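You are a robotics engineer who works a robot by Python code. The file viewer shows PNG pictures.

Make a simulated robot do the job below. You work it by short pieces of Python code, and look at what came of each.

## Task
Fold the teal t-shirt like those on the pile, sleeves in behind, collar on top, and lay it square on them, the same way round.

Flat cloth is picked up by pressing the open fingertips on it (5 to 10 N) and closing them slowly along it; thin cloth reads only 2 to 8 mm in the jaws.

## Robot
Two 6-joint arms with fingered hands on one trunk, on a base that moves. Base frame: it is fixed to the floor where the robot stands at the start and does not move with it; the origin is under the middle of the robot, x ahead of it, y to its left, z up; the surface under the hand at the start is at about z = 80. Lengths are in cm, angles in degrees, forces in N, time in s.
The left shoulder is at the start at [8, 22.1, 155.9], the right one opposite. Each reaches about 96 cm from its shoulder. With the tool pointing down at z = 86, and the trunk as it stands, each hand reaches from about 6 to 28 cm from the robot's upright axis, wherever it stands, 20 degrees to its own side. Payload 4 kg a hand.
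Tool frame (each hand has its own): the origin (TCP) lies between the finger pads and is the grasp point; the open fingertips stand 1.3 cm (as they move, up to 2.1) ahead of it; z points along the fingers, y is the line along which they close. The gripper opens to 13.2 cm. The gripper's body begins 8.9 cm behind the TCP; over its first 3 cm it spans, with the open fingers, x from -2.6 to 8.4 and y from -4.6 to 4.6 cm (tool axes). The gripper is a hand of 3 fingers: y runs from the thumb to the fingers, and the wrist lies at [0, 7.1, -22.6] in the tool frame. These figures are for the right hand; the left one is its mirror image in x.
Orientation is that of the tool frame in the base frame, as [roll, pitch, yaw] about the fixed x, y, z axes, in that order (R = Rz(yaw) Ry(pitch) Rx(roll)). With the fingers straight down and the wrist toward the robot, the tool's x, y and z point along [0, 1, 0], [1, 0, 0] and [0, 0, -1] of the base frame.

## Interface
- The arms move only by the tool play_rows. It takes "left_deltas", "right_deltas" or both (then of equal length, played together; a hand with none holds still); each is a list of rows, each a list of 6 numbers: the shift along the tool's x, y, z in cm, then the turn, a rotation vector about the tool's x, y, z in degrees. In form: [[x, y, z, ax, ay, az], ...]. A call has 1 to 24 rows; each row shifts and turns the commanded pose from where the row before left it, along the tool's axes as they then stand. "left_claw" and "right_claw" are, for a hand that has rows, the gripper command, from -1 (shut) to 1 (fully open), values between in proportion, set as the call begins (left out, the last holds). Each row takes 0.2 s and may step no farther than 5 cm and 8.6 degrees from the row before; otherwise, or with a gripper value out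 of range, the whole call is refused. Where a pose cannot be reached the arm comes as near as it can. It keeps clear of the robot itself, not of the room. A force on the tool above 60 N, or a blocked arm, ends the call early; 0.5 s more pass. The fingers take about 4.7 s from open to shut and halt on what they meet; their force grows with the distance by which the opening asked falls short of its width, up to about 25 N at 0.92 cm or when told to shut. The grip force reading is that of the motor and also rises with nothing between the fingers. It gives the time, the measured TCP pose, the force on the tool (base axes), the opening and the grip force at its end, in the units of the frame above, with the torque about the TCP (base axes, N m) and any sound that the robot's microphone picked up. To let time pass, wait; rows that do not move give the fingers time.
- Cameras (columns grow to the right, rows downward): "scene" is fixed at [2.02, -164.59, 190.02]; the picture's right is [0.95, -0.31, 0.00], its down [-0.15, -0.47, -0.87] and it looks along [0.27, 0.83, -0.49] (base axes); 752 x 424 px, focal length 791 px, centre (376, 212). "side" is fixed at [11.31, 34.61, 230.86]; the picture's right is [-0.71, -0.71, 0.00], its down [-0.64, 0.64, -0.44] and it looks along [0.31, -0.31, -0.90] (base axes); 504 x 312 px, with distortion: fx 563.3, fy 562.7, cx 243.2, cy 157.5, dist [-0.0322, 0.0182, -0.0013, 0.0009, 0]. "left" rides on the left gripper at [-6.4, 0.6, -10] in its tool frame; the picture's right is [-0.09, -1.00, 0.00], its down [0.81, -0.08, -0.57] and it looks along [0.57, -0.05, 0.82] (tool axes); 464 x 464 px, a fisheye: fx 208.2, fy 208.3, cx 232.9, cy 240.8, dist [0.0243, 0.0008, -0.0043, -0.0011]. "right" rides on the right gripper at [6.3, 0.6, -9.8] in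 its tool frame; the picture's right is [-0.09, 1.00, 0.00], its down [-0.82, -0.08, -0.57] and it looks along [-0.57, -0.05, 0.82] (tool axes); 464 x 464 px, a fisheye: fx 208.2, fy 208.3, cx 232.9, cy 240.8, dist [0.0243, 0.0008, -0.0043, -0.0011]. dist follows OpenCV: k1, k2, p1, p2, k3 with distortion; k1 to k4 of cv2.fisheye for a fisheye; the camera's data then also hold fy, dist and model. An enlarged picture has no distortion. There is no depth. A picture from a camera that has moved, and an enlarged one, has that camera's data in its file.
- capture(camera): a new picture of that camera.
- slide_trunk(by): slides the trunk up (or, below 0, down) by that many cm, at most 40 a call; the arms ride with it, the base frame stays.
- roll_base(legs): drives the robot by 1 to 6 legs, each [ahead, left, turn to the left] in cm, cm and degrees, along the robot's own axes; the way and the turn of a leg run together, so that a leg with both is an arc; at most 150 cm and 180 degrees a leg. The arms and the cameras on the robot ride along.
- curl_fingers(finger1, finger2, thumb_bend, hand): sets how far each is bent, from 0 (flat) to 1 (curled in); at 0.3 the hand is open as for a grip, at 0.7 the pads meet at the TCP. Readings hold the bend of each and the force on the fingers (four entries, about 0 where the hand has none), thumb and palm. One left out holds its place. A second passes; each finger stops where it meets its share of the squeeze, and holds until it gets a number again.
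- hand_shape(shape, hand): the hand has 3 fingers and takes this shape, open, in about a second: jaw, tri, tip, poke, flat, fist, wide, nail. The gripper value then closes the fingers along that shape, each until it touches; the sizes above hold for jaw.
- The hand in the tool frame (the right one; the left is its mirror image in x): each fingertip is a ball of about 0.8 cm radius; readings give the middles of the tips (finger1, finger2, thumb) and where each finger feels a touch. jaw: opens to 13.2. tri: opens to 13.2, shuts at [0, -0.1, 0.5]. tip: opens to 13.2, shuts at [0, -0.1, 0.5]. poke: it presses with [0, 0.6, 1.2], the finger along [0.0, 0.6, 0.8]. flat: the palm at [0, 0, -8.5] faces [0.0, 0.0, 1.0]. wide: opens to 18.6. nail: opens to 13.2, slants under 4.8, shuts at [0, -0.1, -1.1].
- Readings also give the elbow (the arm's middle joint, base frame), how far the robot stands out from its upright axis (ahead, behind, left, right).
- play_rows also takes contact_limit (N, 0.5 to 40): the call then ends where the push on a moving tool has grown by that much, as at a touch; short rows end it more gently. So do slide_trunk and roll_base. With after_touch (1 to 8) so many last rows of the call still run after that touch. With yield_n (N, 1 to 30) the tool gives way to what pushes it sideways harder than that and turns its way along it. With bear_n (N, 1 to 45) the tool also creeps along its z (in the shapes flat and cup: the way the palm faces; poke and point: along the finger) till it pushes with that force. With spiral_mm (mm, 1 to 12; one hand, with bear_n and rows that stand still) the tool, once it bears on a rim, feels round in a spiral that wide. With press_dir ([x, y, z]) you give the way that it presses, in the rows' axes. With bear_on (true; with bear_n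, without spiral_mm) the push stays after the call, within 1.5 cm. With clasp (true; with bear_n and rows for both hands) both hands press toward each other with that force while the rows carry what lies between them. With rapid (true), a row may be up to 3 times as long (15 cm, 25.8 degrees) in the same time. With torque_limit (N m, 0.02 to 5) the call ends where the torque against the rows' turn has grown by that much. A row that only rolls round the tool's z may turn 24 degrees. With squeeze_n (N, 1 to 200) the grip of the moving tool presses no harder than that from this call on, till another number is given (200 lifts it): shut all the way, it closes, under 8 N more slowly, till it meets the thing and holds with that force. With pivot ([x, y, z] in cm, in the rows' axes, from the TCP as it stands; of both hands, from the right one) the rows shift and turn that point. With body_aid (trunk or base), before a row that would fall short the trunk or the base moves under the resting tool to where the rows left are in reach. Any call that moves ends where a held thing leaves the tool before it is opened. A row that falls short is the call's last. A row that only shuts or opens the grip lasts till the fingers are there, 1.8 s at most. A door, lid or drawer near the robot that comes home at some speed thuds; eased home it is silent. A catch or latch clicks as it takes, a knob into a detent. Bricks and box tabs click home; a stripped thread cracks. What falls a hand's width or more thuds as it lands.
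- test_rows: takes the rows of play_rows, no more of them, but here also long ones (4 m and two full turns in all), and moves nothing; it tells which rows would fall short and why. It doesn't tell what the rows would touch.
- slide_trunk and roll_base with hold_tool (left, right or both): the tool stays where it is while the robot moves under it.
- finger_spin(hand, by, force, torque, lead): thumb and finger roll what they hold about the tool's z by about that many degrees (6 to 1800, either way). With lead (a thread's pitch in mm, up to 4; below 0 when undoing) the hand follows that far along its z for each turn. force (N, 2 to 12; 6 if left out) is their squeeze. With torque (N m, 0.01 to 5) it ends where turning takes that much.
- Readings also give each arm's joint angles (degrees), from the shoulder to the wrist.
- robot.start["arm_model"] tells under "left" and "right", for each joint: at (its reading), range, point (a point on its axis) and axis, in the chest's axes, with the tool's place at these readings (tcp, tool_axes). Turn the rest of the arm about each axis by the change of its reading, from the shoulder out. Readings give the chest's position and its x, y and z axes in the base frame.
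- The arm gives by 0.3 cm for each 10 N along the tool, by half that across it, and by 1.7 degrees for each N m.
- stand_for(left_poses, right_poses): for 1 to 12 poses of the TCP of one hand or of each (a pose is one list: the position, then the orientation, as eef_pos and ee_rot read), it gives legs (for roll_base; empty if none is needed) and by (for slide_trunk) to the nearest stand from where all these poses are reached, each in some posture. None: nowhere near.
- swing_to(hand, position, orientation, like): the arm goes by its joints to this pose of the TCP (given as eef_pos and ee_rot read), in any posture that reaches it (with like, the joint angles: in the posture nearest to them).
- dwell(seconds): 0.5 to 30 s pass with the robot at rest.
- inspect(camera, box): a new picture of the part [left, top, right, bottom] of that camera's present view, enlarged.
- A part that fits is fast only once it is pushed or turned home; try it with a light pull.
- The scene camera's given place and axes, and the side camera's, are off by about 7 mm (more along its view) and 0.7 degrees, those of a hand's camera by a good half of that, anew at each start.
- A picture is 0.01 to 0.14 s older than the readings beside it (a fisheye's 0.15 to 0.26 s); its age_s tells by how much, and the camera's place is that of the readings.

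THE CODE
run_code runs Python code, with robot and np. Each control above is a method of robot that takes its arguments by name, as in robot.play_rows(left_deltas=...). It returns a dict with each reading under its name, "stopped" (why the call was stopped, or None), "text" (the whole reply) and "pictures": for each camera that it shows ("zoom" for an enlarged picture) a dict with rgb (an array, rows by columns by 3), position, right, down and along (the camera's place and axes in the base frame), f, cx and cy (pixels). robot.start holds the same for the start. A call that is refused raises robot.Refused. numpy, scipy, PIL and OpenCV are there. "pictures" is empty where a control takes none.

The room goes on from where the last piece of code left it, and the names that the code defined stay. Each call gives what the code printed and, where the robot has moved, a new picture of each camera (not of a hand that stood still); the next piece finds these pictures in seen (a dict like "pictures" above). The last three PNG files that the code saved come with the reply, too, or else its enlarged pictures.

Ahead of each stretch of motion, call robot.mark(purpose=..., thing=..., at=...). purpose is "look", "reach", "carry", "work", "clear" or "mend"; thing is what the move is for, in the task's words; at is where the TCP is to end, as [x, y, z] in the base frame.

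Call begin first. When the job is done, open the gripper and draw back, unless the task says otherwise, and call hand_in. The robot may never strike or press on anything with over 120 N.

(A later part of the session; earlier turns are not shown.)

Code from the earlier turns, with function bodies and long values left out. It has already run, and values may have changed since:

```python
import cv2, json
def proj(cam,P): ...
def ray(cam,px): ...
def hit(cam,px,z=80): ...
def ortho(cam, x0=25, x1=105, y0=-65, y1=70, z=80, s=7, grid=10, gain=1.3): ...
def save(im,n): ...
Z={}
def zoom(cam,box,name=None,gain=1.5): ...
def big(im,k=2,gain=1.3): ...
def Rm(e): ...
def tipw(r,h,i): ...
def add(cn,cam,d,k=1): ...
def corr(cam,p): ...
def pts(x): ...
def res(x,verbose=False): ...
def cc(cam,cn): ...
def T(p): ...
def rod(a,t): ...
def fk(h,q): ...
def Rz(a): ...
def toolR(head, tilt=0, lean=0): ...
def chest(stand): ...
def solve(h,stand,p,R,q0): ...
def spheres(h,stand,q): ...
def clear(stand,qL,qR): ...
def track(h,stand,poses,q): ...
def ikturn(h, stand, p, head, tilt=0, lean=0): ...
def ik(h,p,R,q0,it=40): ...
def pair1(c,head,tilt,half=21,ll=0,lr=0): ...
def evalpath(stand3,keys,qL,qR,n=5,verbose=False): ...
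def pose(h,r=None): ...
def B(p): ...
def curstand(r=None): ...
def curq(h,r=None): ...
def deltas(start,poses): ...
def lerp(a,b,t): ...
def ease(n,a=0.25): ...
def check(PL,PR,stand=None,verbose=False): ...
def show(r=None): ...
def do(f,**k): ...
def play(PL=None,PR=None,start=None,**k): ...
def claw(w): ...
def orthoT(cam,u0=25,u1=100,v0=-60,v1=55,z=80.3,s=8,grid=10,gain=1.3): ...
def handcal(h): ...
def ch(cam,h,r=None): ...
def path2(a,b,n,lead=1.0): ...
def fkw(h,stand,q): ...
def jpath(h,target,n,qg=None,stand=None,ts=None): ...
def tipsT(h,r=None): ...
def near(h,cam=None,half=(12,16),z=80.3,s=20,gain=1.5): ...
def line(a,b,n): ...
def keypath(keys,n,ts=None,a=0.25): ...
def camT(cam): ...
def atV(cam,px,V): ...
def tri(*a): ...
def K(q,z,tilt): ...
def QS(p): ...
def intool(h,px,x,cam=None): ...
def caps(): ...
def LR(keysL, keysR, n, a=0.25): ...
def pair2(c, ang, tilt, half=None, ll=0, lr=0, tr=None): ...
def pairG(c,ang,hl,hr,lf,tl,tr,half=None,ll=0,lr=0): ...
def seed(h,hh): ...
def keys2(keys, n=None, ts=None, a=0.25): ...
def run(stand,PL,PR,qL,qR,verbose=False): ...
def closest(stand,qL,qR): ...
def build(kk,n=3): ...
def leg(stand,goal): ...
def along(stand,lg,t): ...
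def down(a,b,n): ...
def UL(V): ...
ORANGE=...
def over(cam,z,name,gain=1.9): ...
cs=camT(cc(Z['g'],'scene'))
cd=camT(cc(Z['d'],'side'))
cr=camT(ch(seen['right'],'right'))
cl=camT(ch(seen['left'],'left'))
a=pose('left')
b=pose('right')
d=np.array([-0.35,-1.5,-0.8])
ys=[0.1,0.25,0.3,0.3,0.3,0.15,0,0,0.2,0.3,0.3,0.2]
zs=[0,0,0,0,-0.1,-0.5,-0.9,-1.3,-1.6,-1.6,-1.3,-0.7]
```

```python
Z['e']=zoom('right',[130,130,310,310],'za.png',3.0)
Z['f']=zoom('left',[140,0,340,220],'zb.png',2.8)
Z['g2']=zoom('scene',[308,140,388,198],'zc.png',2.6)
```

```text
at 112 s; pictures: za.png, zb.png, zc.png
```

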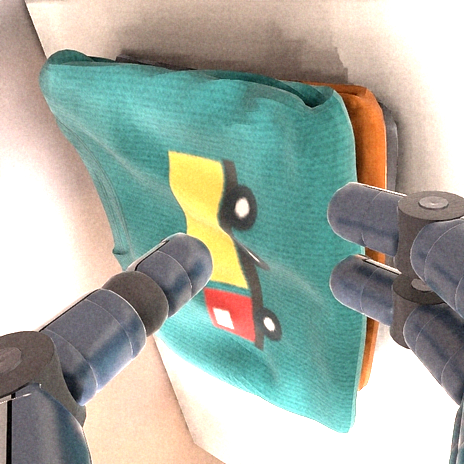

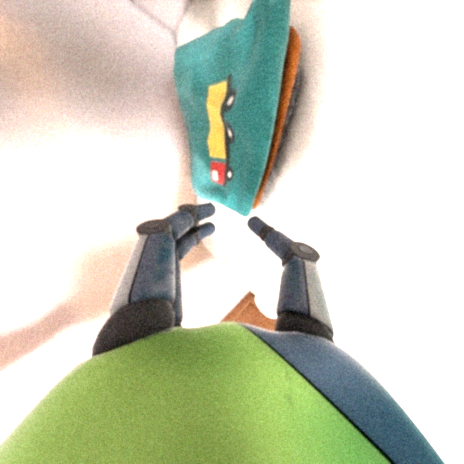

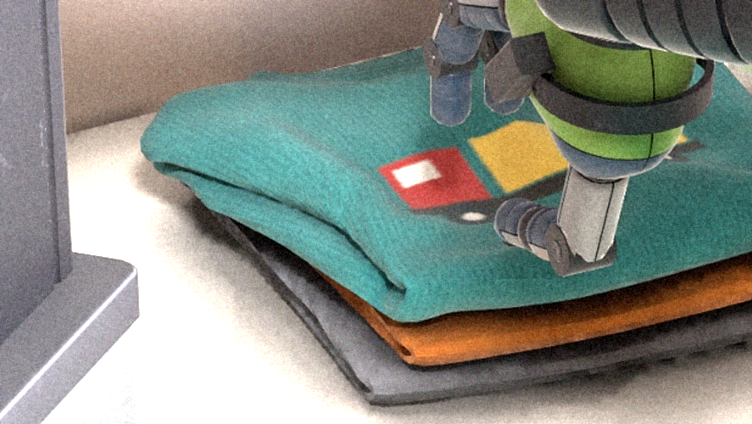

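```python
cs=camT(cc(Z['g2'],'scene')); cg=camT(cc(Z['g'],'scene')); cd=camT(cc(Z['d'],'side')); ce=camT(ch(Z['e'],'right')); cl=camT(ch(seen['left'],'left')); cr=camT(ch(seen['right'],'right'))
print('cab',tri((cs,(416,173)),(cd,(295,242)),(ce,(223,319)),(cl,(203,141))))
print('wheel1',tri((cs,(474,217)),(cd,(319,205)),(ce,(269,324))))
print('wheel3',tri((cd,(252,149)),(ce,(242,209))))
print('yellow TR',tri((cd,(196,180)),(ce,(168,152))))
print('near peak',tri((cs,(256,74)),(ce,(113,251))))
print('near fold corner',tri((cs,(410,318)),(cd,(404,195)),(ce,(347,430))))
print('far fold corner',tri((cg,(580,236)),(cd,(250,81))))
print('far shoulder',tri((cd,(81,258)),(ce,(50,60))))
print('near shoulder',tri((cs,(143,150)),(cl,(172,181))),tri((cs,(143,150)),(cr,(186,268))))
save(big(seen['left']['rgb'][0:240,120:360],4,2.6),'za.png')
save(big(seen['right']['rgb'][120:330,120:330],4,2.8),'zb.png')
over(ch(seen['left'],'left'),85.5,'zc.png',2.5)
```

```text
cab (array([67.14, 24.93, 86.34]), [0.02, 0.04, 0.08, 0.05])
wheel1 (array([67.7 , 21.07, 85.85]), [0.02, 0.05, 0.05])
wheel3 (array([76.03, 20.4 , 86.87]), [0.01, 0.01])
yellow TR (array([78.54, 25.53, 86.56]), [0.08, 0.08])
near peak (array([67.87, 40.51, 84.21]), [0.12, 0.12])
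near fold corner (array([61.55, 15.73, 85.77]), [0.44, 0.17, 0.39])
far fold corner (array([81.15, 15.2 , 85.62]), [0.02, 0.02])
far shoulder (array([83.3 , 36.97, 85.1 ]), [0.04, 0.04])
near shoulder (array([59.79, 35.16, 85.2 ]), [0.17, 0.17]) (array([59.54, 34.68, 85.56]), [0.27, 0.27])
at 112 s; pictures: za.png, zb.png, zc.png
```

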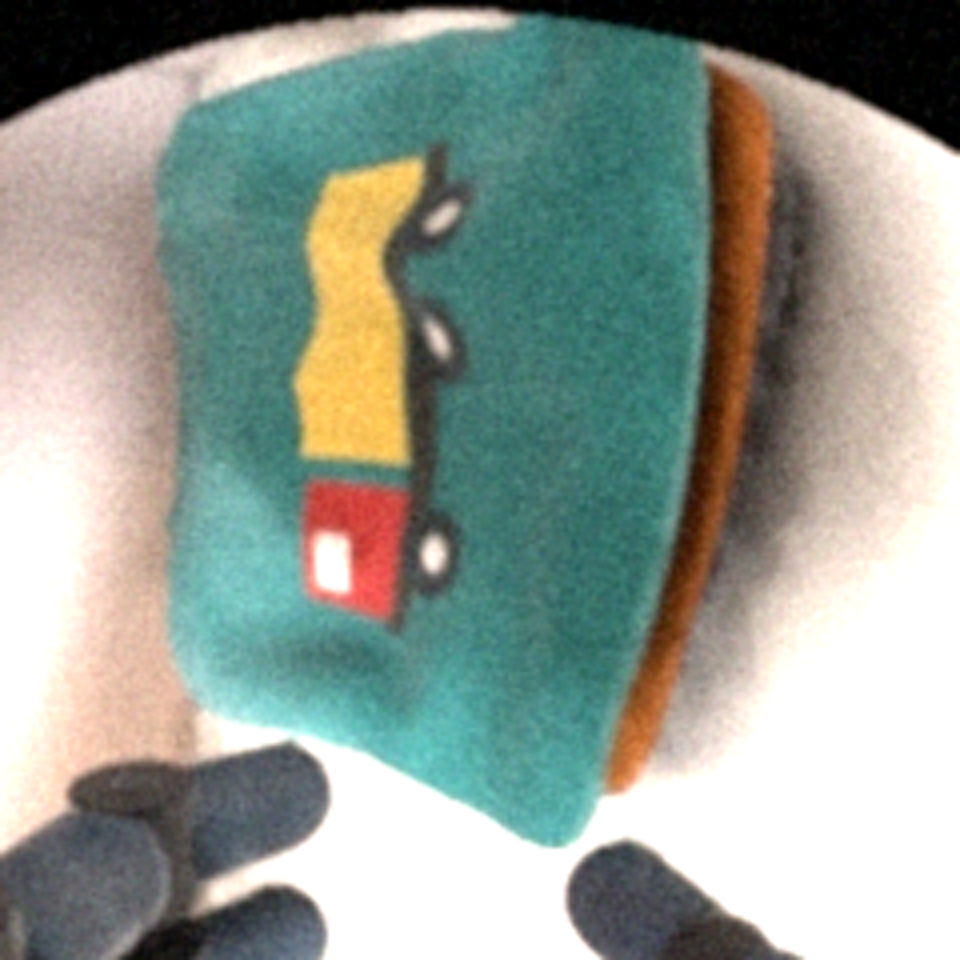

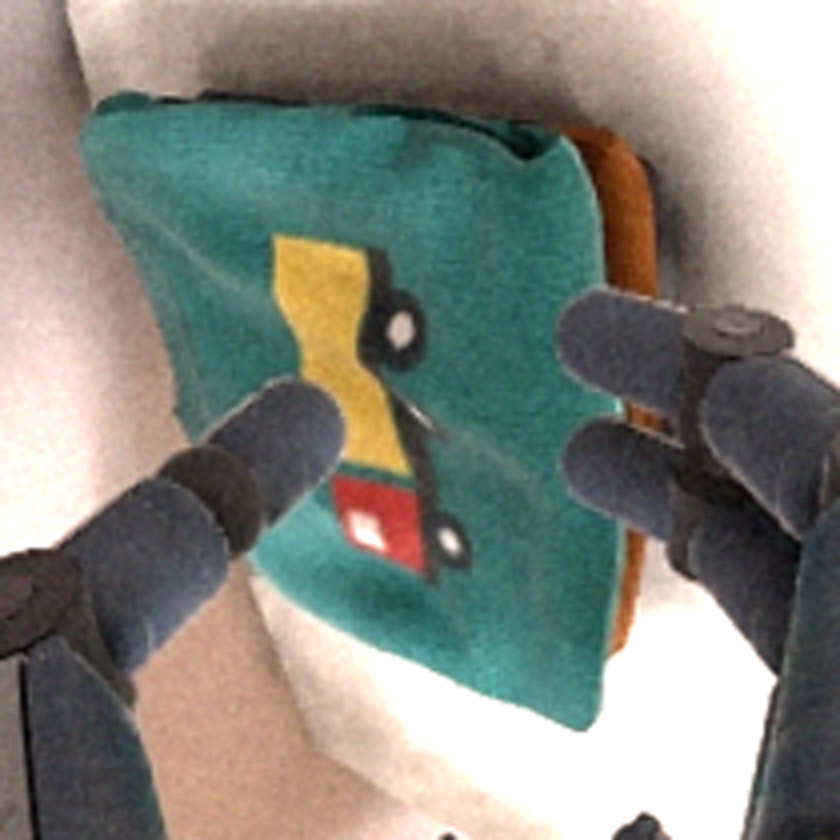

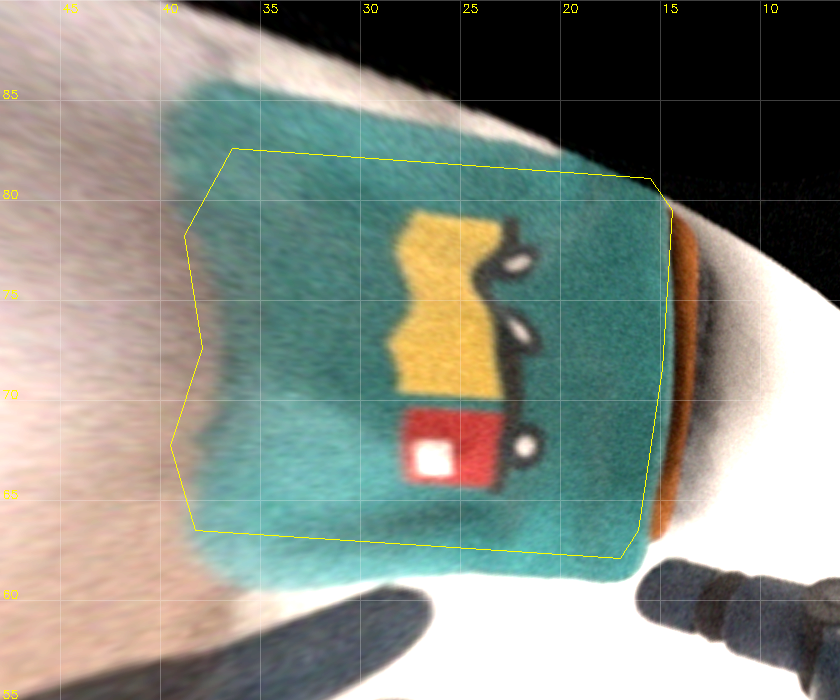

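```python
def fence(UL_,UR_,zl,zr,V=31.8,hl=86.5,hr=-93.5,ll=0,lr=0,tl=0,tr=0,VR=None):
    return (np.array([UL_,V,zl]),toolR(hl,tl,ll)),(np.array([UR_,V-0.8 if VR is None else VR,zr]),toolR(hr,-tr,lr))
print(toolR(-93.5,0,12)[:,2],toolR(86.5,0,12)[:,2])
cur=curstand()
for dU,dV,zc in [(0,0,157.8),(0,10,157.8),(0,16,157.8),(0,20,157.8),(0,24,157.8),(0,12,148),(0,16,150),(0,0,135)]:
  stand=np.r_[cur[0]+dU,cur[1]+dV,cur[2],zc]
  for hr,lr in [(-93.5,14),(-105,12)]:
    o=[]
    for f in [fence(57,87.2,89,89,hr=hr,lr=lr),fence(57,87.2,86,86,hr=hr,lr=lr),fence(64,83,86,86,hr=hr,lr=lr)]:
        qL,eL,mL=solve('left',stand,*f[0],seed('left',90)); qR,eR,mR=solve('right',stand,*f[1],seed('right',-90))
        o.append((qL.round().tolist(),qR.round().tolist(),round(max(eL,eR),1),np.round(clear(stand,qL,qR),1).tolist()))
    print(dU,dV,zc,hr,lr,o[0],o[2])
```

```text
[ 0.20752389 -0.01269271 -0.9781476 ] [-0.20752389  0.01269271 -0.9781476 ]
0 0 157.8 -93.5 14 ([-0.0, 28.0, 42.0, 28.0, -99.0, 44.0], [-16.0, 61.0, 14.0, 75.0, -10.0, 73.0], np.float64(32.8), [21.3, -2.7, 22.1]) ([-4.0, 51.0, 14.0, 31.0, -79.0, 38.0], [-19.0, 58.0, 14.0, 93.0, -8.0, 57.0], np.float64(33.0), [6.6, 1.4, 29.6])
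0 0 157.8 -105 12 ([-0.0, 28.0, 42.0, 28.0, -99.0, 44.0], [-17.0, 62.0, 14.0, 56.0, -4.0, 103.0], np.float64(33.8), [21.1, -2.9, 22.1]) ([-4.0, 51.0, 14.0, 31.0, -79.0, 38.0], [-20.0, 58.0, 14.0, 92.0, -1.0, 69.0], np.float64(31.1), [5.8, 1.6, 29.6])
0 10 157.8 -93.5 14 ([-10.0, 16.0, 61.0, 33.0, -100.0, 56.0], [-10.0, 47.0, 14.0, 48.0, -18.0, 97.0], np.float64(8.4), [15.7, -1.2, 22.1]) ([-13.0, 38.0, 17.0, 34.0, -81.0, 47.0], [-14.0, 44.0, 14.0, 53.0, -14.0, 94.0], np.float64(8.9), [6.3, 2.9, 19.1])
0 10 157.8 -105 12 ([-10.0, 16.0, 61.0, 33.0, -100.0, 56.0], [-11.0, 48.0, 14.0, 31.0, -13.0, 123.0], np.float64(10.5), [15.0, -1.9, 22.1]) ([-13.0, 38.0, 17.0, 34.0, -81.0, 47.0], [-15.0, 45.0, 14.0, 31.0, -8.0, 127.0], np.float64(11.0), [5.5, 2.3, 19.1])
0 16 157.8 -93.5 14 ([-16.0, 11.0, 68.0, 35.0, -98.0, 62.0], [-6.0, 27.0, 43.0, 30.0, -34.0, 115.0], np.float64(0.0), [13.4, 1.1, 21.4]) ([-20.0, 27.0, 38.0, 36.0, -85.0, 57.0], [-10.0, 23.0, 43.0, 29.0, -30.0, 117.0], np.float64(0.0), [2.8, 3.3, 18.4])
0 16 157.8 -105 12 ([-16.0, 11.0, 68.0, 35.0, -98.0, 62.0], [-7.0, 28.0, 42.0, 19.0, -30.0, 135.0], np.float64(0.0), [12.7, 0.9, 21.6]) ([-20.0, 27.0, 38.0, 36.0, -85.0, 57.0], [-11.0, 25.0, 41.0, 16.0, -26.0, 140.0], np.float64(0.0), [3.2, 3.3, 18.6])
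0 20 157.8 -93.5 14 ([-21.0, 8.0, 71.0, 37.0, -96.0, 67.0], [-3.0, 20.0, 54.0, 30.0, -39.0, 114.0], np.float64(0.0), [13.4, 1.1, 21.4]) ([-24.0, 24.0, 43.0, 38.0, -84.0, 61.0], [-6.0, 17.0, 53.0, 29.0, -34.0, 115.0], np.float64(0.0), [2.8, 3.3, 18.4])
0 20 157.8 -105 12 ([-21.0, 8.0, 71.0, 37.0, -96.0, 67.0], [-4.0, 21.0, 53.0, 20.0, -35.0, 132.0], np.float64(0.0), [12.7, 0.9, 21.6]) ([-24.0, 24.0, 43.0, 38.0, -84.0, 61.0], [-8.0, 18.0, 52.0, 18.0, -31.0, 136.0], np.float64(0.0), [3.2, 3.3, 18.6])
0 24 157.8 -93.5 14 ([-27.0, 6.0, 74.0, 38.0, -93.0, 71.0], [1.0, 15.0, 61.0, 31.0, -43.0, 111.0], np.float64(0.0), [13.4, 1.1, 21.4]) ([-29.0, 22.0, 47.0, 39.0, -83.0, 65.0], [-3.0, 11.0, 61.0, 31.0, -38.0, 112.0], np.float64(0.0), [2.8, 3.3, 18.4])
0 24 157.8 -105 12 ([-27.0, 6.0, 74.0, 38.0, -93.0, 71.0], [-0.0, 15.0, 61.0, 22.0, -39.0, 128.0], np.float64(0.0), [12.7, 0.9, 21.6]) ([-29.0, 22.0, 47.0, 39.0, -83.0, 65.0], [-4.0, 12.0, 60.0, 20.0, -34.0, 131.0], np.float64(0.0), [3.2, 3.3, 18.6])
0 12 148 -93.5 14 ([-12.0, 11.0, 84.0, 37.0, -114.0, 68.0], [-9.0, 26.0, 61.0, 19.0, -49.0, 130.0], np.float64(0.0), [13.4, 1.1, 20.3]) ([-15.0, 22.0, 63.0, 36.0, -104.0, 65.0], [-13.0, 22.0, 62.0, 17.0, -45.0, 133.0], np.float64(0.0), [2.8, 3.3, 18.4])
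0 12 148 -105 12 ([-12.0, 11.0, 84.0, 37.0, -114.0, 68.0], [-10.0, 27.0, 60.0, 10.0, -47.0, 146.0], np.float64(0.0), [12.7, 0.9, 20.3]) ([-15.0, 22.0, 63.0, 36.0, -104.0, 65.0], [-14.0, 23.0, 61.0, 7.0, -43.0, 151.0], np.float64(0.0), [3.2, 3.3, 18.6])
0 16 150 -93.5 14 ([-16.0, 8.0, 85.0, 37.0, -109.0, 71.0], [-6.0, 21.0, 65.0, 21.0, -50.0, 126.0], np.float64(0.0), [13.4, 1.1, 21.3]) ([-20.0, 20.0, 63.0, 37.0, -100.0, 67.0], [-10.0, 17.0, 66.0, 20.0, -45.0, 129.0], np.float64(0.0), [2.8, 3.3, 18.4])
0 16 150 -105 12 ([-16.0, 8.0, 85.0, 37.0, -109.0, 71.0], [-7.0, 22.0, 64.0, 13.0, -47.0, 142.0], np.float64(0.0), [12.7, 0.9, 21.3]) ([-20.0, 20.0, 63.0, 37.0, -100.0, 67.0], [-11.0, 18.0, 65.0, 10.0, -43.0, 146.0], np.float64(0.0), [3.2, 3.3, 18.6])
0 0 135 -93.5 14 ([0.0, 24.0, 87.0, 40.0, -134.0, 70.0], [-16.0, 45.0, 50.0, 12.0, -55.0, 141.0], np.float64(0.0), [13.4, 1.1, 12.5]) ([-4.0, 32.0, 69.0, 37.0, -123.0, 66.0], [-19.0, 40.0, 55.0, 9.0, -54.0, 145.0], np.float64(0.0), [2.8, 3.3, 15.0])
0 0 135 -105 12 ([0.0, 24.0, 87.0, 40.0, -134.0, 70.0], [-17.0, 47.0, 48.0, 4.0, -53.0, 156.0], np.float64(0.0), [12.7, 0.9, 12.5]) ([-4.0, 32.0, 69.0, 37.0, -123.0, 66.0], [-20.0, 41.0, 52.0, 1.0, -52.0, 160.0], np.float64(0.0), [3.2, 3.3, 15.0])
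at 112 s; pictures: none, as the robot has not moved
```

```python
cur=curstand(); goal=np.array([25.3,cur[1]+18,cur[2]])
robot.mark(purpose='mend',thing='teal t-shirt, tuck in the bulging shoulders',at=B([57,32,86.3]))
r=do(robot.roll_base,legs=[leg(cur,goal)]); show()
f0=fence(56.9,86.9,86.2,86.2,V=32,VR=30.8,hl=85,hr=-83,ll=0,lr=22)
def arc(a,b,n):
    out=[]
    for t in ease(n):
        u=min(1,t/0.75); u=u*(2-u)*0.5+u*0.5; p,R=lerp(a,b,u); p=p.copy(); p[2]=a[0][2]+(b[0][2]-a[0][2])*t**2.2; out.append((p,R))
    return out
PL=arc(pose('left'),f0[0],16); PR=arc(pose('right'),f0[1],16); print(check(PL,PR,verbose=True))
print(robot.test_rows(left_deltas=deltas(pose('left'),PL),right_deltas=deltas(pose('right'),PR))['text'])
```

```text
t 113.8 stopped None stand [ 25.3   1.9  39.7 157.8]
left [63.7  30.26 93.26] z [ 0.05  0.73 -0.68] yhead 86.6 F [-1.7 -0.8 -0.6] w 3.33 gf 0.1 q [-46.  14.  68.  -8. -82.  94.] 
   tips [[-1.2, 2.48, 0.48], [1.22, 2.46, 0.49], [-0.01, -2.64, 0.44]] [0.0, 0.0, 0.0, 0.0, 0.0, 0.1]
right [78.18 30.61 93.9 ] z [ 0.04  0.61 -0.79] yhead -93.7 F [0.3 1.2 0.8] w 3.47 gf 0.0 q [  6.   4.  70.  88. -51.  79.] 
   tips [[1.2, 2.52, 0.52], [-1.21, 2.51, 0.52], [0.05, -2.57, 0.44]] [0.0, 0.1, 0.0, 0.0, 0.1, 0.0]
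[-46.  13.  69.  -5. -83.  93.] [  5.   4.  70.  85. -50.  80.] 32 [ 1.8  7.4 18.3] 0.0
[-44.  12.  71.  -3. -84.  91.] [  5.   5.  71.  82. -49.  81.] 31 [ 2.5  7.1 19. ] 0.0
[-42.  11.  74.   2. -86.  88.] [  4.   5.  71.  76. -48.  84.] 29 [ 3.5  6.6 20. ] 0.0
[-39.   9.  77.   8. -88.  85.] [  3.   7.  72.  69. -47.  88.] 27 [ 4.9  5.9 21.1] 0.0
[-35.   8.  79.  14. -90.  81.] [  2.   8.  72.  61. -46.  91.] 25 [ 6.4  5.3 22. ] 0.0
[-31.   8.  80.  19. -92.  77.] [  0.  10.  71.  54. -45.  94.] 23 [ 7.7  4.8 22.6] 0.0
[-28.   8.  79.  24. -94.  74.] [ -1.  11.  69.  48. -44.  96.] 21 [ 8.8  4.3 22.9] 0.0
[-25.   8.  78.  28. -96.  72.] [ -2.  13.  67.  43. -43.  98.] 19 [ 9.8  3.9 22.9] 0.0
[-23.   8.  76.  31. -97.  69.] [ -3.  15.  64.  39. -42.  99.] 18 [10.6  3.6 22.6] 0.0
[-21.   9.  74.  34. -98.  67.] [ -4.  16.  60.  36. -41.  99.] 17 [11.3  3.3 22. ] 0.0
[-19.   9.  71.  36. -98.  64.] [ -4.  18.  57.  33. -39.  99.] 17 [11.8  3.  21.3] 0.0
[-19.  10.  68.  36. -97.  63.] [ -4.  19.  53.  35. -37.  97.] 18 [11.8  3.  20.3] 0.0
[-19.  11.  66.  36. -96.  62.] [ -4.  20.  50.  37. -35.  95.] 19 [11.8  3.  19.2] 0.0
[-19.  11.  64.  36. -94.  61.] [ -4.  21.  47.  38. -33.  93.] 21 [11.8  3.  18.5] 0.0
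[-19.  11.  63.  36. -94.  61.] [ -4.  22.  45.  40. -32.  91.] 21 [11.8  3.  18. ] 0.0
[-19.  12.  62.  36. -93.  60.] [ -4.  22.  44.  41. -31.  90.] 22 [11.8  3.  17.6] 0.0
margin 17 self 1.8 wall 3.0 table 17.6 err 0.0
every row is in reach
left fingertips at the last pose, as now bent (base frame): [[49.8, 45.9, 85.7], [47.4, 45.6, 85.7], [49.3, 40.7, 85.8]]
right fingertips at the last pose, as now bent (base frame): [[80.6, 46.4, 86.1], [78.5, 45.7, 85.2], [77.8, 50.9, 85.8]]
at 114 s; pictures: scene, right, left, side
```

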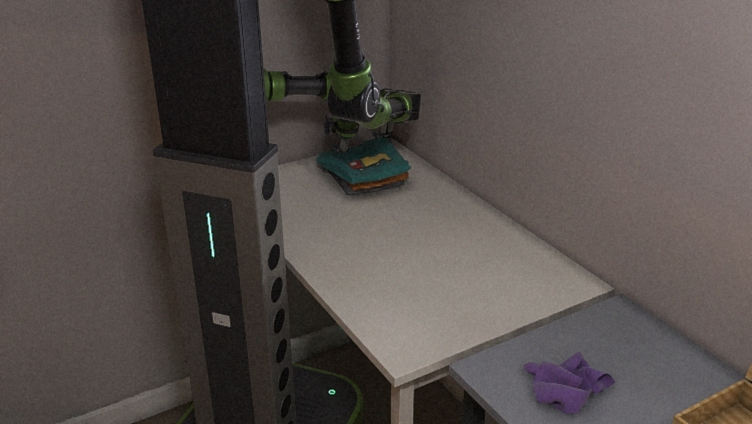

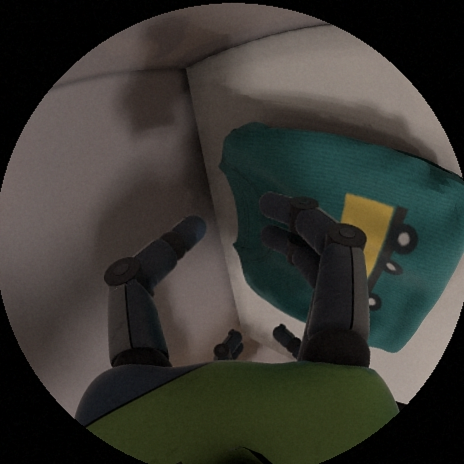

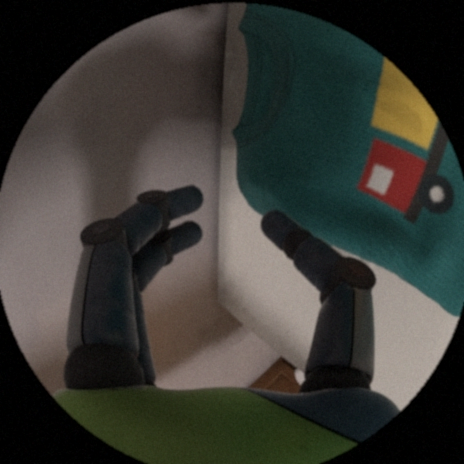

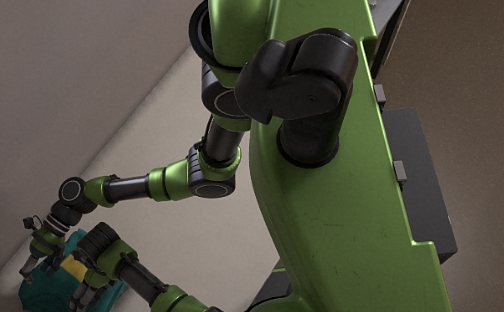

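```python
over(ch(seen['left'],'left'),85.3,'za.png',2.6); over(ch(seen['right'],'right'),85.3,'zb.png',2.8)
Z['g']=zoom('scene',[305,125,425,200],'zc.png',2.4)
```

```text
at 114 s; pictures: za.png, zb.png, zc.png
```

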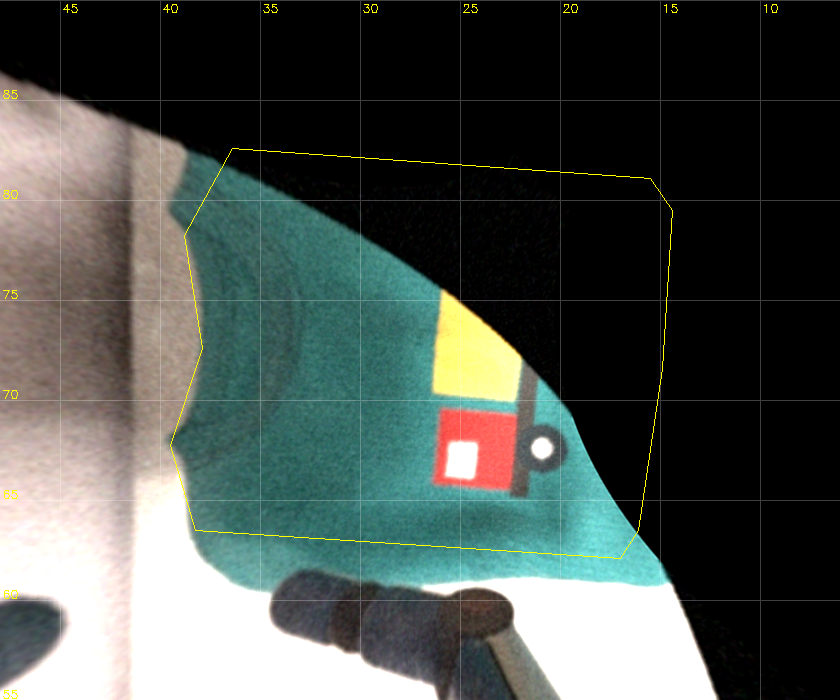

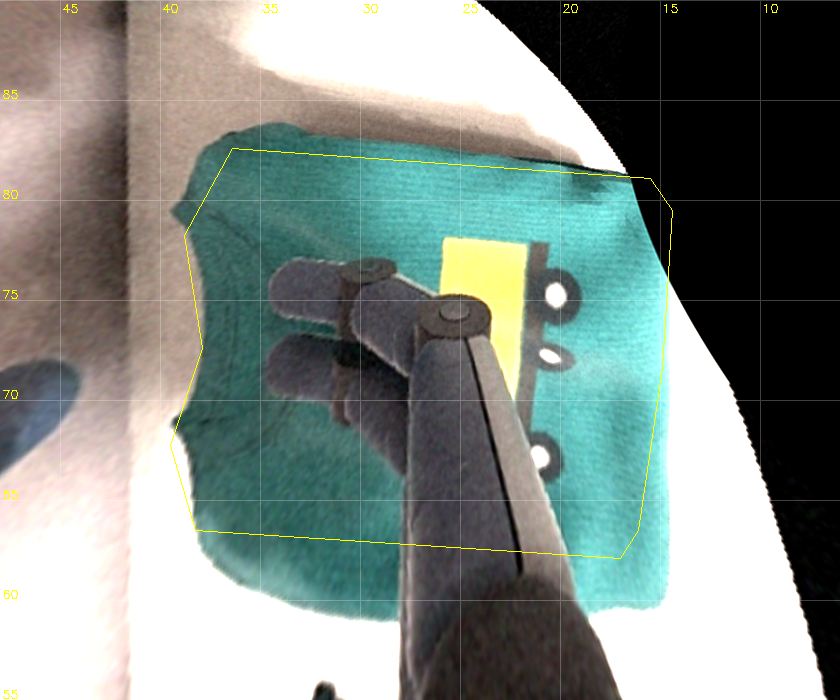

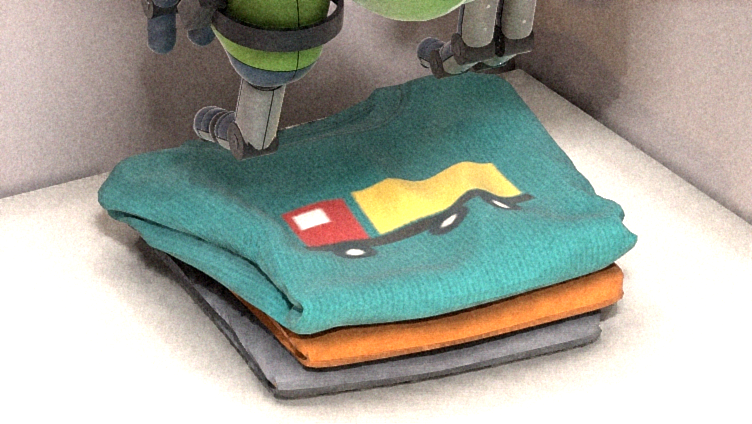

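```python
f0=fence(57.3,86.4,86.2,86.2,V=32,VR=30.8,hl=85,hr=-83,ll=0,lr=20)
PL=arc(pose('left'),f0[0],15); PR=arc(pose('right'),f0[1],15); print(check(PL,PR))
r=play(PL,PR,left_claw=claw(4.6),right_claw=claw(4.6)); show()
print(np.round(tipsT('left'),1),np.round(tipsT('right'),1))
Z['g']=zoom('scene',[295,120,425,205],'zc.png',2.4)
```

```text
margin 17 self 1.8 wall 3.1 table 17.9 err 0.0
t 117.3 stopped None stand [ 25.3   1.9  39.7 157.8]
left [57.29 32.04 86.16] z [-0.  0. -1.] yhead 85.1 F [ 0.5 -0.2  0.8] w 4.56 gf 0.1 q [-19.  12.  62.  36. -93.  60.] 
   tips [[-1.23, 3.12, 0.54], [1.23, 3.14, 0.52], [-0.1, -3.22, 0.38]] [0.1, 0.0, 0.0, 0.0, 0.0, 0.0]
right [86.43 30.83 86.11] z [ 0.34  0.04 -0.94] yhead -83.3 F [-0.4 -0.   0.6] w 4.59 gf 0.1 q [ -4.  22.  45.  40. -33.  93.] 
   tips [[1.2, 3.15, 0.48], [-1.19, 3.15, 0.49], [-0.02, -3.11, 0.41]] [0.0, 0.1, 0.0, 0.0, 0.0, 0.0]
[[58.8 35.  85.6]
 [56.3 35.3 85.6]
 [57.1 28.8 85.8]] [[88.1 27.8 86.1]
 [85.9 27.6 85.2]
 [86.2 33.9 85.7]]
at 117 s; pictures: scene, right, left, side, zc.png
```

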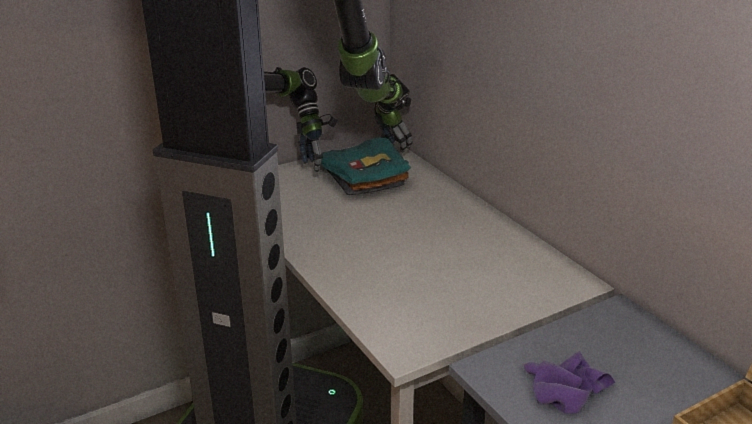

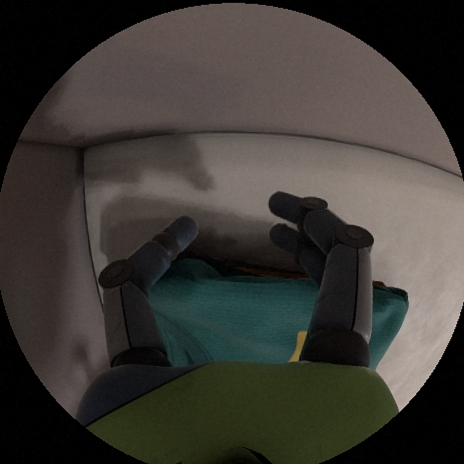

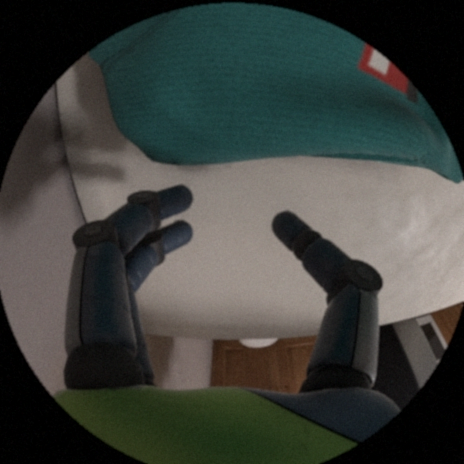

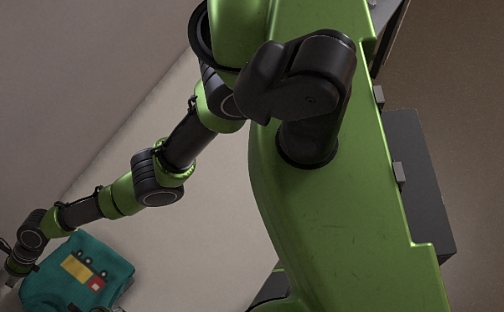

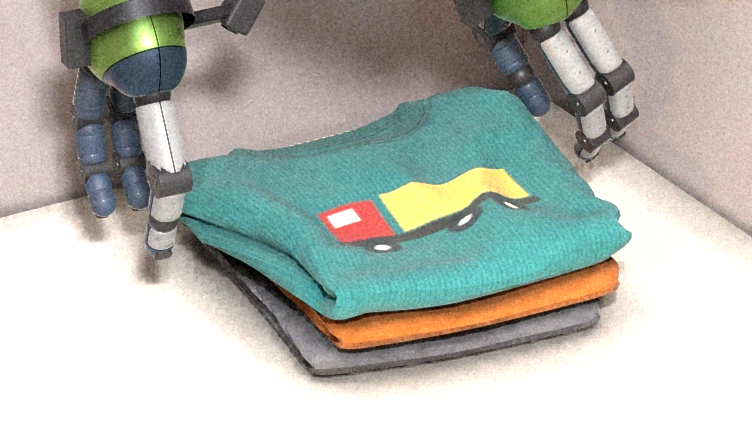

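```python
robot.mark(purpose='work',thing='teal t-shirt, square its shoulders',at=B([61.8,31.7,85.4]))
f1=fence(61.8,83.0,85.4,85.7,V=31.7,VR=31.0,hl=85,hr=-83,ll=0,lr=18)
PL=line(pose('left'),f1[0],12); PR=line(pose('right'),f1[1],12); print(check(PL,PR))
r=play(PL,PR); show()
Z['g']=zoom('scene',[295,120,425,205],'zc.png',2.4)
Z['d']=zoom('side',[0,200,160,312]); over(cc(Z['d'],'side'),85.8,'zb.png')
save(big(robot.capture(camera='left')['pictures']['left']['rgb'],2,2.2),'za.png')
```

```text
margin 22 self 4.2 wall 3.1 table 17.7 err 0.0
t 120.2 stopped None stand [ 25.3   1.9  39.7 157.8]
left [61.6  31.71 85.39] z [-0.  0. -1.] yhead 85.3 F [-4.9  1.6  1. ] w 4.62 gf 0.0 q [-22.  21.  47.  36. -87.  59.] 
   tips [[-1.2, 3.37, 0.62], [1.23, 3.14, 0.52], [-0.1, -3.22, 0.38]] [0.1, 0.0, 0.0, 0.0, 0.0, 0.1]
right [83.27 31.   85.92] z [ 0.31  0.04 -0.95] yhead -82.6 F [ 5.8 -2.2  3.5] w 4.73 gf 0.1 q [ -6.  18.  51.  37. -35.  98.] 
   tips [[1.2, 3.15, 0.48], [-1.2, 3.43, 0.56], [-0.02, -3.11, 0.41]] [0.0, 5.9, 0.0, 0.0, 0.0, 0.0]
at 121 s; pictures: scene, right, left, side, zc.png, zb.png, za.png
```

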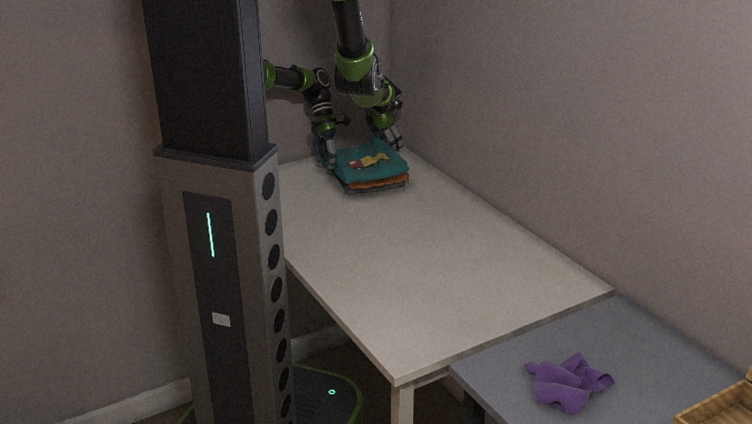

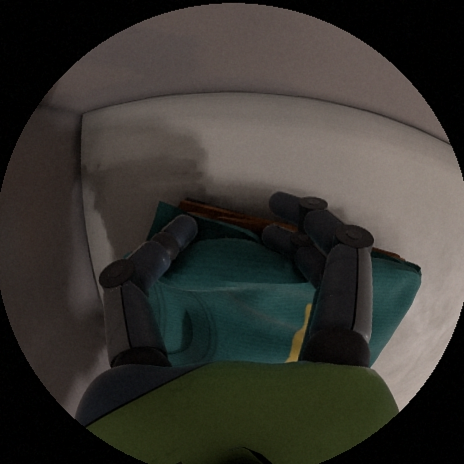

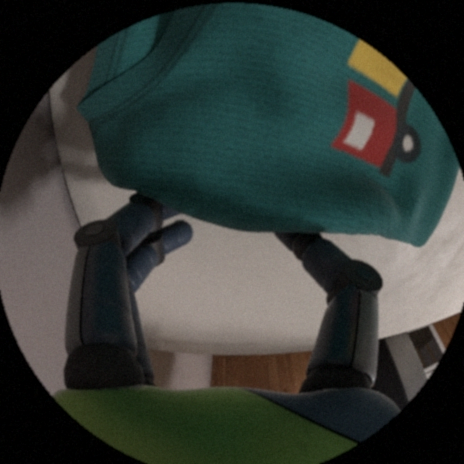

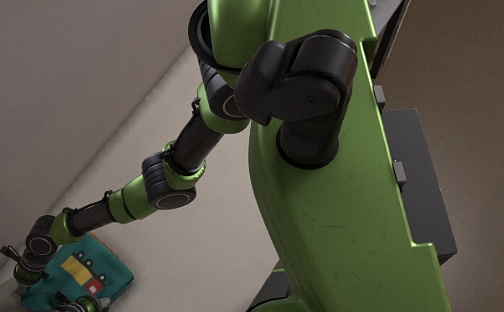

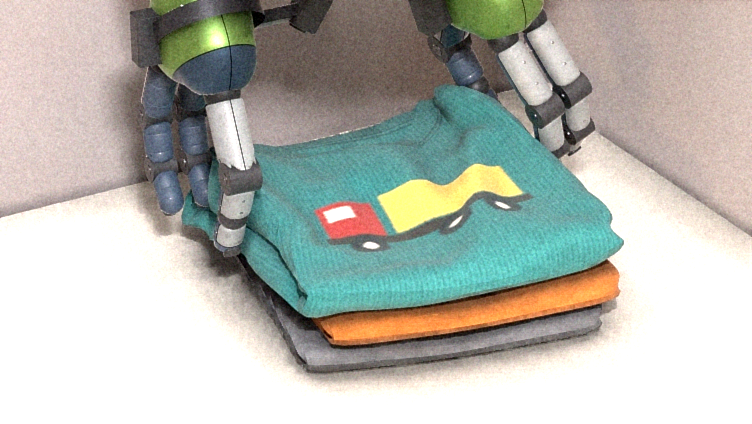

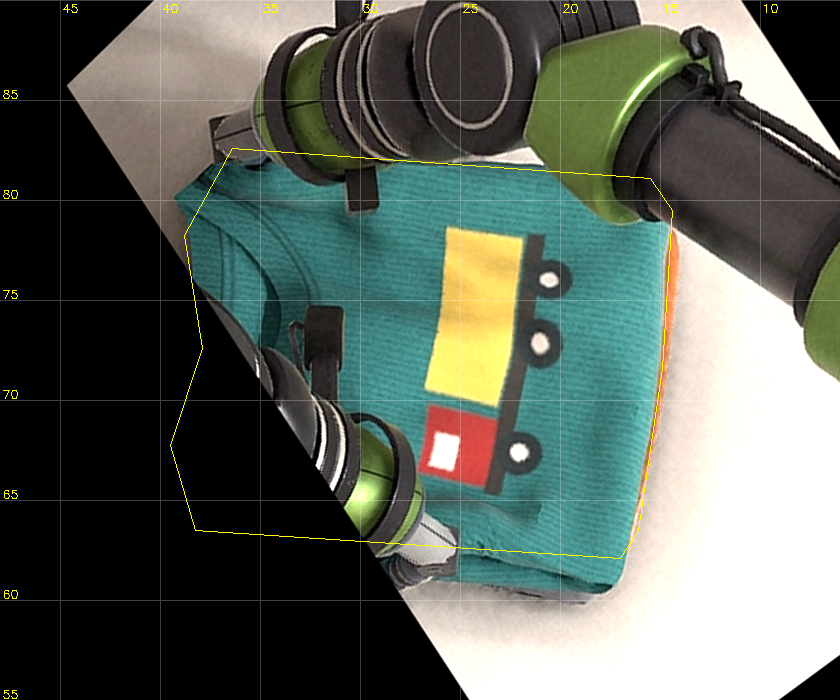

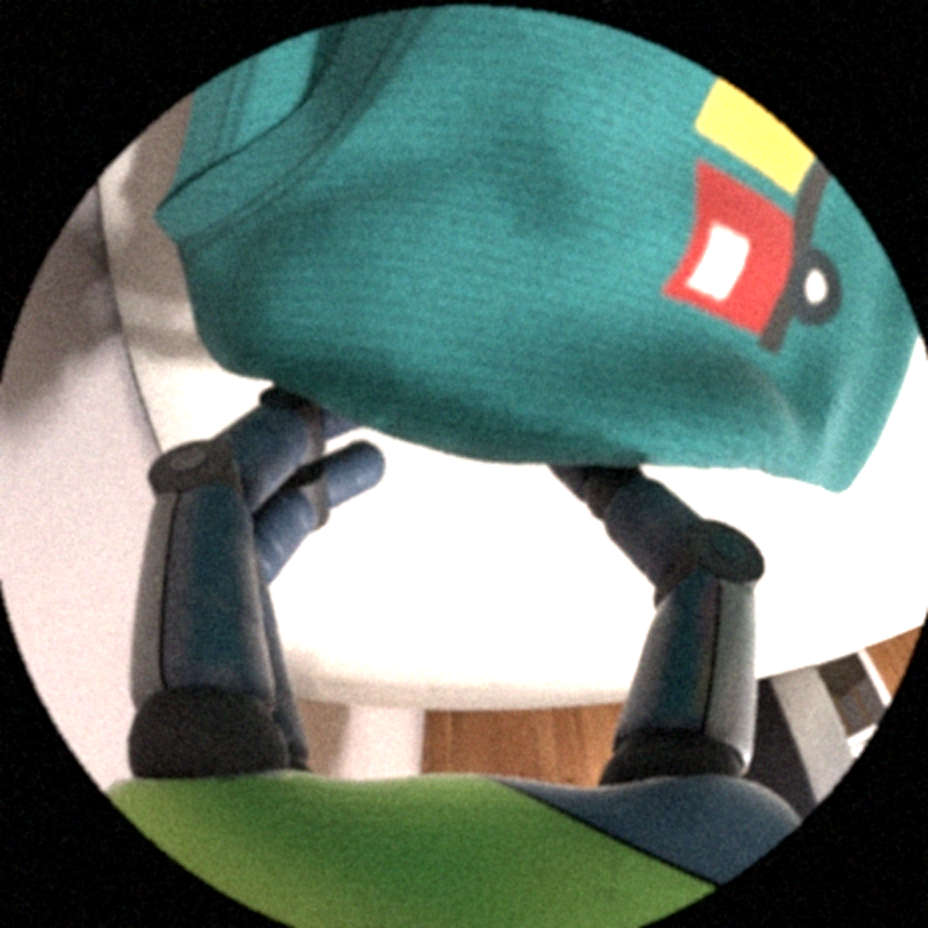

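```python
Z['g2']=zoom('scene',[310,135,420,200],'zc.png',2.4)
Z['e']=zoom('right',[140,170,430,330],'za.png',3.0)
Z['d']=zoom('side',[10,220,150,312],'zb.png',2.0)
cs=camT(cc(Z['g2'],'scene')); cd=camT(cc(Z['d'],'side')); cl=camT(ch(seen['left'],'left')); cr=camT(ch(seen['right'],'right'))
print(r['text'])
```

```text
time_s: 120.2
left_eef_pos: [53.58, 43.92, 85.39]
left_ee_rot: [-180.0, -0.1, -172.6]
left_ft_force: [-5.1, 0.5, 1.0]
left_moment: [0.05, -0.01, 0.2]
left_gripper_width: 4.62
left_gripper_force: 0.0
left_shape: jaw
left_bend: [0.55, 0.56, 0.56]
left_finger forces: [0.1, 0.0, 0.0, 0.0, 0.0, 0.1]
left_fingertips: [[-1.2, 3.37, 0.62], [1.23, 3.14, 0.52], [-0.1, -3.22, 0.38]]
left_joint angles: [-21.5, 21.0, 0.0, 47.4, 36.2, -87.3, 58.9]
left_elbow: [26.3, 35.3, 124.2]
right_eef_pos: [74.92, 47.77, 85.92]
right_ee_rot: [-179.9, -18.4, 19.5]
right_ft_force: [6.1, -0.9, 3.5]
right_moment: [-0.11, -0.03, 0.17]
right_gripper_width: 4.73
right_gripper_force: 0.1
right_shape: jaw
right_bend: [0.56, 0.54, 0.56]
right_finger forces: [0.0, 5.9, 0.0, 0.0, 0.0, 0.0]
right_fingertips: [[1.2, 3.15, 0.48], [-1.2, 3.43, 0.56], [-0.02, -3.11, 0.41]]
right_touch: [-, [-1.61, 3.5, 1.58], -]
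right_joint angles: [-6.5, 18.1, 0.0, 50.7, 37.2, -35.3, 97.8]
right_elbow: [54.5, 12.5, 123.4]
left joints allow a turn about the tool's z of: [250.0, -100.0]
right joints allow a turn about the tool's z of: [20.0, -60.0]
trunk travel left (down, up): [-83.1, 0.9]
robot x, y, heading: [24.35, 7.12, 51.8]
stands out: [68.0, 29.0, 31.0, 30.0]
chest position: [24.42, 7.09, 157.83]
chest axes: [[0.6163, 0.7875, -0.0022], [-0.7875, 0.6163, 0.0002], [0.0015, 0.0016, 1.0]]
at 121 s; pictures: zc.png, za.png, zb.png
```

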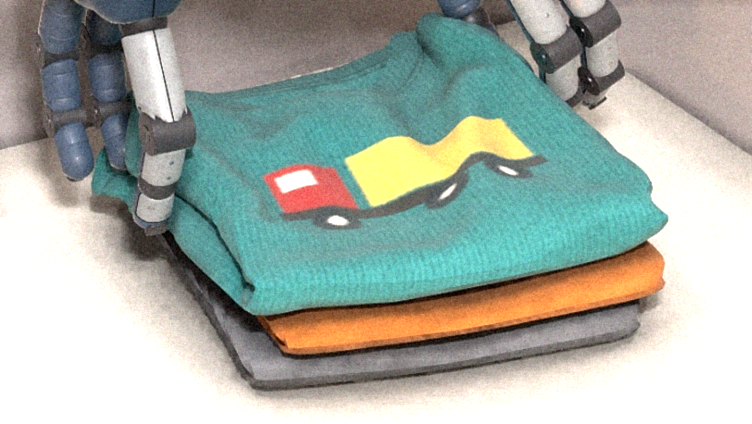

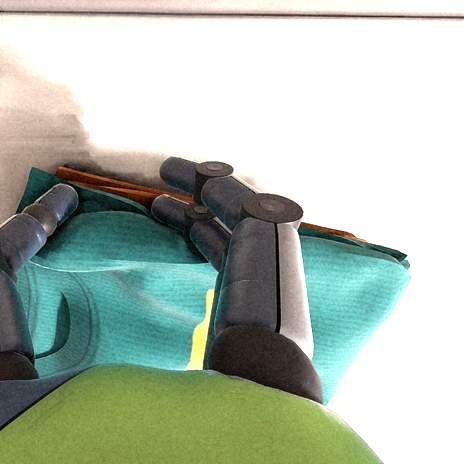

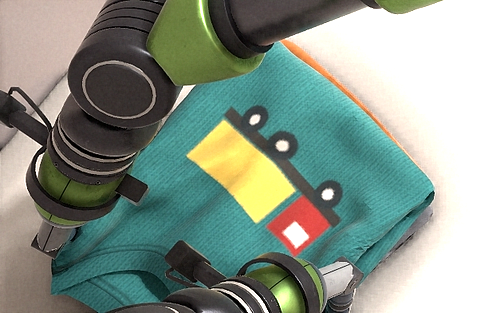

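```python
f2=fence(61.5,83.3,86.35,86.6,V=31.7,VR=31.0,hl=85,hr=-83,ll=0,lr=17)
r=play(line(pose('left'),f2[0],4),line(pose('right'),f2[1],4)); show()
f3=fence(63.9,82.4,86.35,86.6,V=31.6,VR=31.05,hl=85,hr=-83,ll=0,lr=14)
PL=line(pose('left'),f3[0],8); PR=line(pose('right'),f3[1],8); print(check(PL,PR))
r=play(PL,PR,contact_limit=3.5); show()
Z['g2']=zoom('scene',[305,128,420,200],'zc.png',2.4)
save(big(robot.capture(camera='left')['pictures']['left']['rgb'],2,2.2),'za.png')
```

```text
t 122.8 stopped None stand [ 25.3   1.9  39.6 157.8]
left [61.71 31.72 86.36] z [ 0. -0. -1.] yhead 84.9 F [ 0.2  0.2 -0.6] w 4.59 gf 0.1 q [-21.  20.  51.  36. -89.  60.] 
   tips [[-1.21, 3.14, 0.48], [1.23, 3.14, 0.52], [-0.1, -3.22, 0.38]] [0.0, 0.1, 0.0, 0.0, 0.1, 0.0]
right [83.03 31.03 86.39] z [ 0.28  0.03 -0.96] yhead -83.3 F [-0.3  0.2  0.1] w 4.62 gf 0.1 q [ -6.  18.  52.  36. -38. 101.] 
   tips [[1.2, 3.15, 0.48], [-1.22, 3.04, 0.5], [-0.02, -3.11, 0.41]] [0.0, 0.0, 0.0, 0.0, 0.0, 0.1]
margin 26 self 2.4 wall 3.4 table 18.6 err 0.0
t 125.0 stopped None stand [ 25.3   1.9  39.7 157.8]
left [63.87 31.54 86.42] z [ 0. -0. -1.] yhead 84.9 F [-0.4 -0.   0.8] w 4.62 gf 0.1 q [-22.  25.  44.  37. -87.  59.] 
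   tips [[-1.21, 3.14, 0.48], [1.23, 3.14, 0.52], [-0.1, -3.22, 0.38]] [0.1, 0.0, 0.0, 0.0, 0.0, 0.0]
right [82.39 31.03 86.62] z [ 0.24  0.03 -0.97] yhead -83.0 F [ 0.1 -0.2  0. ] w 4.62 gf 0.1 q [ -6.  18.  53.  36. -40. 102.] 
   tips [[1.2, 3.15, 0.48], [-1.22, 3.04, 0.5], [-0.02, -3.11, 0.41]] [0.0, 0.0, 0.1, 0.0, 0.0, 0.1]
at 125 s; pictures: scene, right, left, side, zc.png, za.png
```

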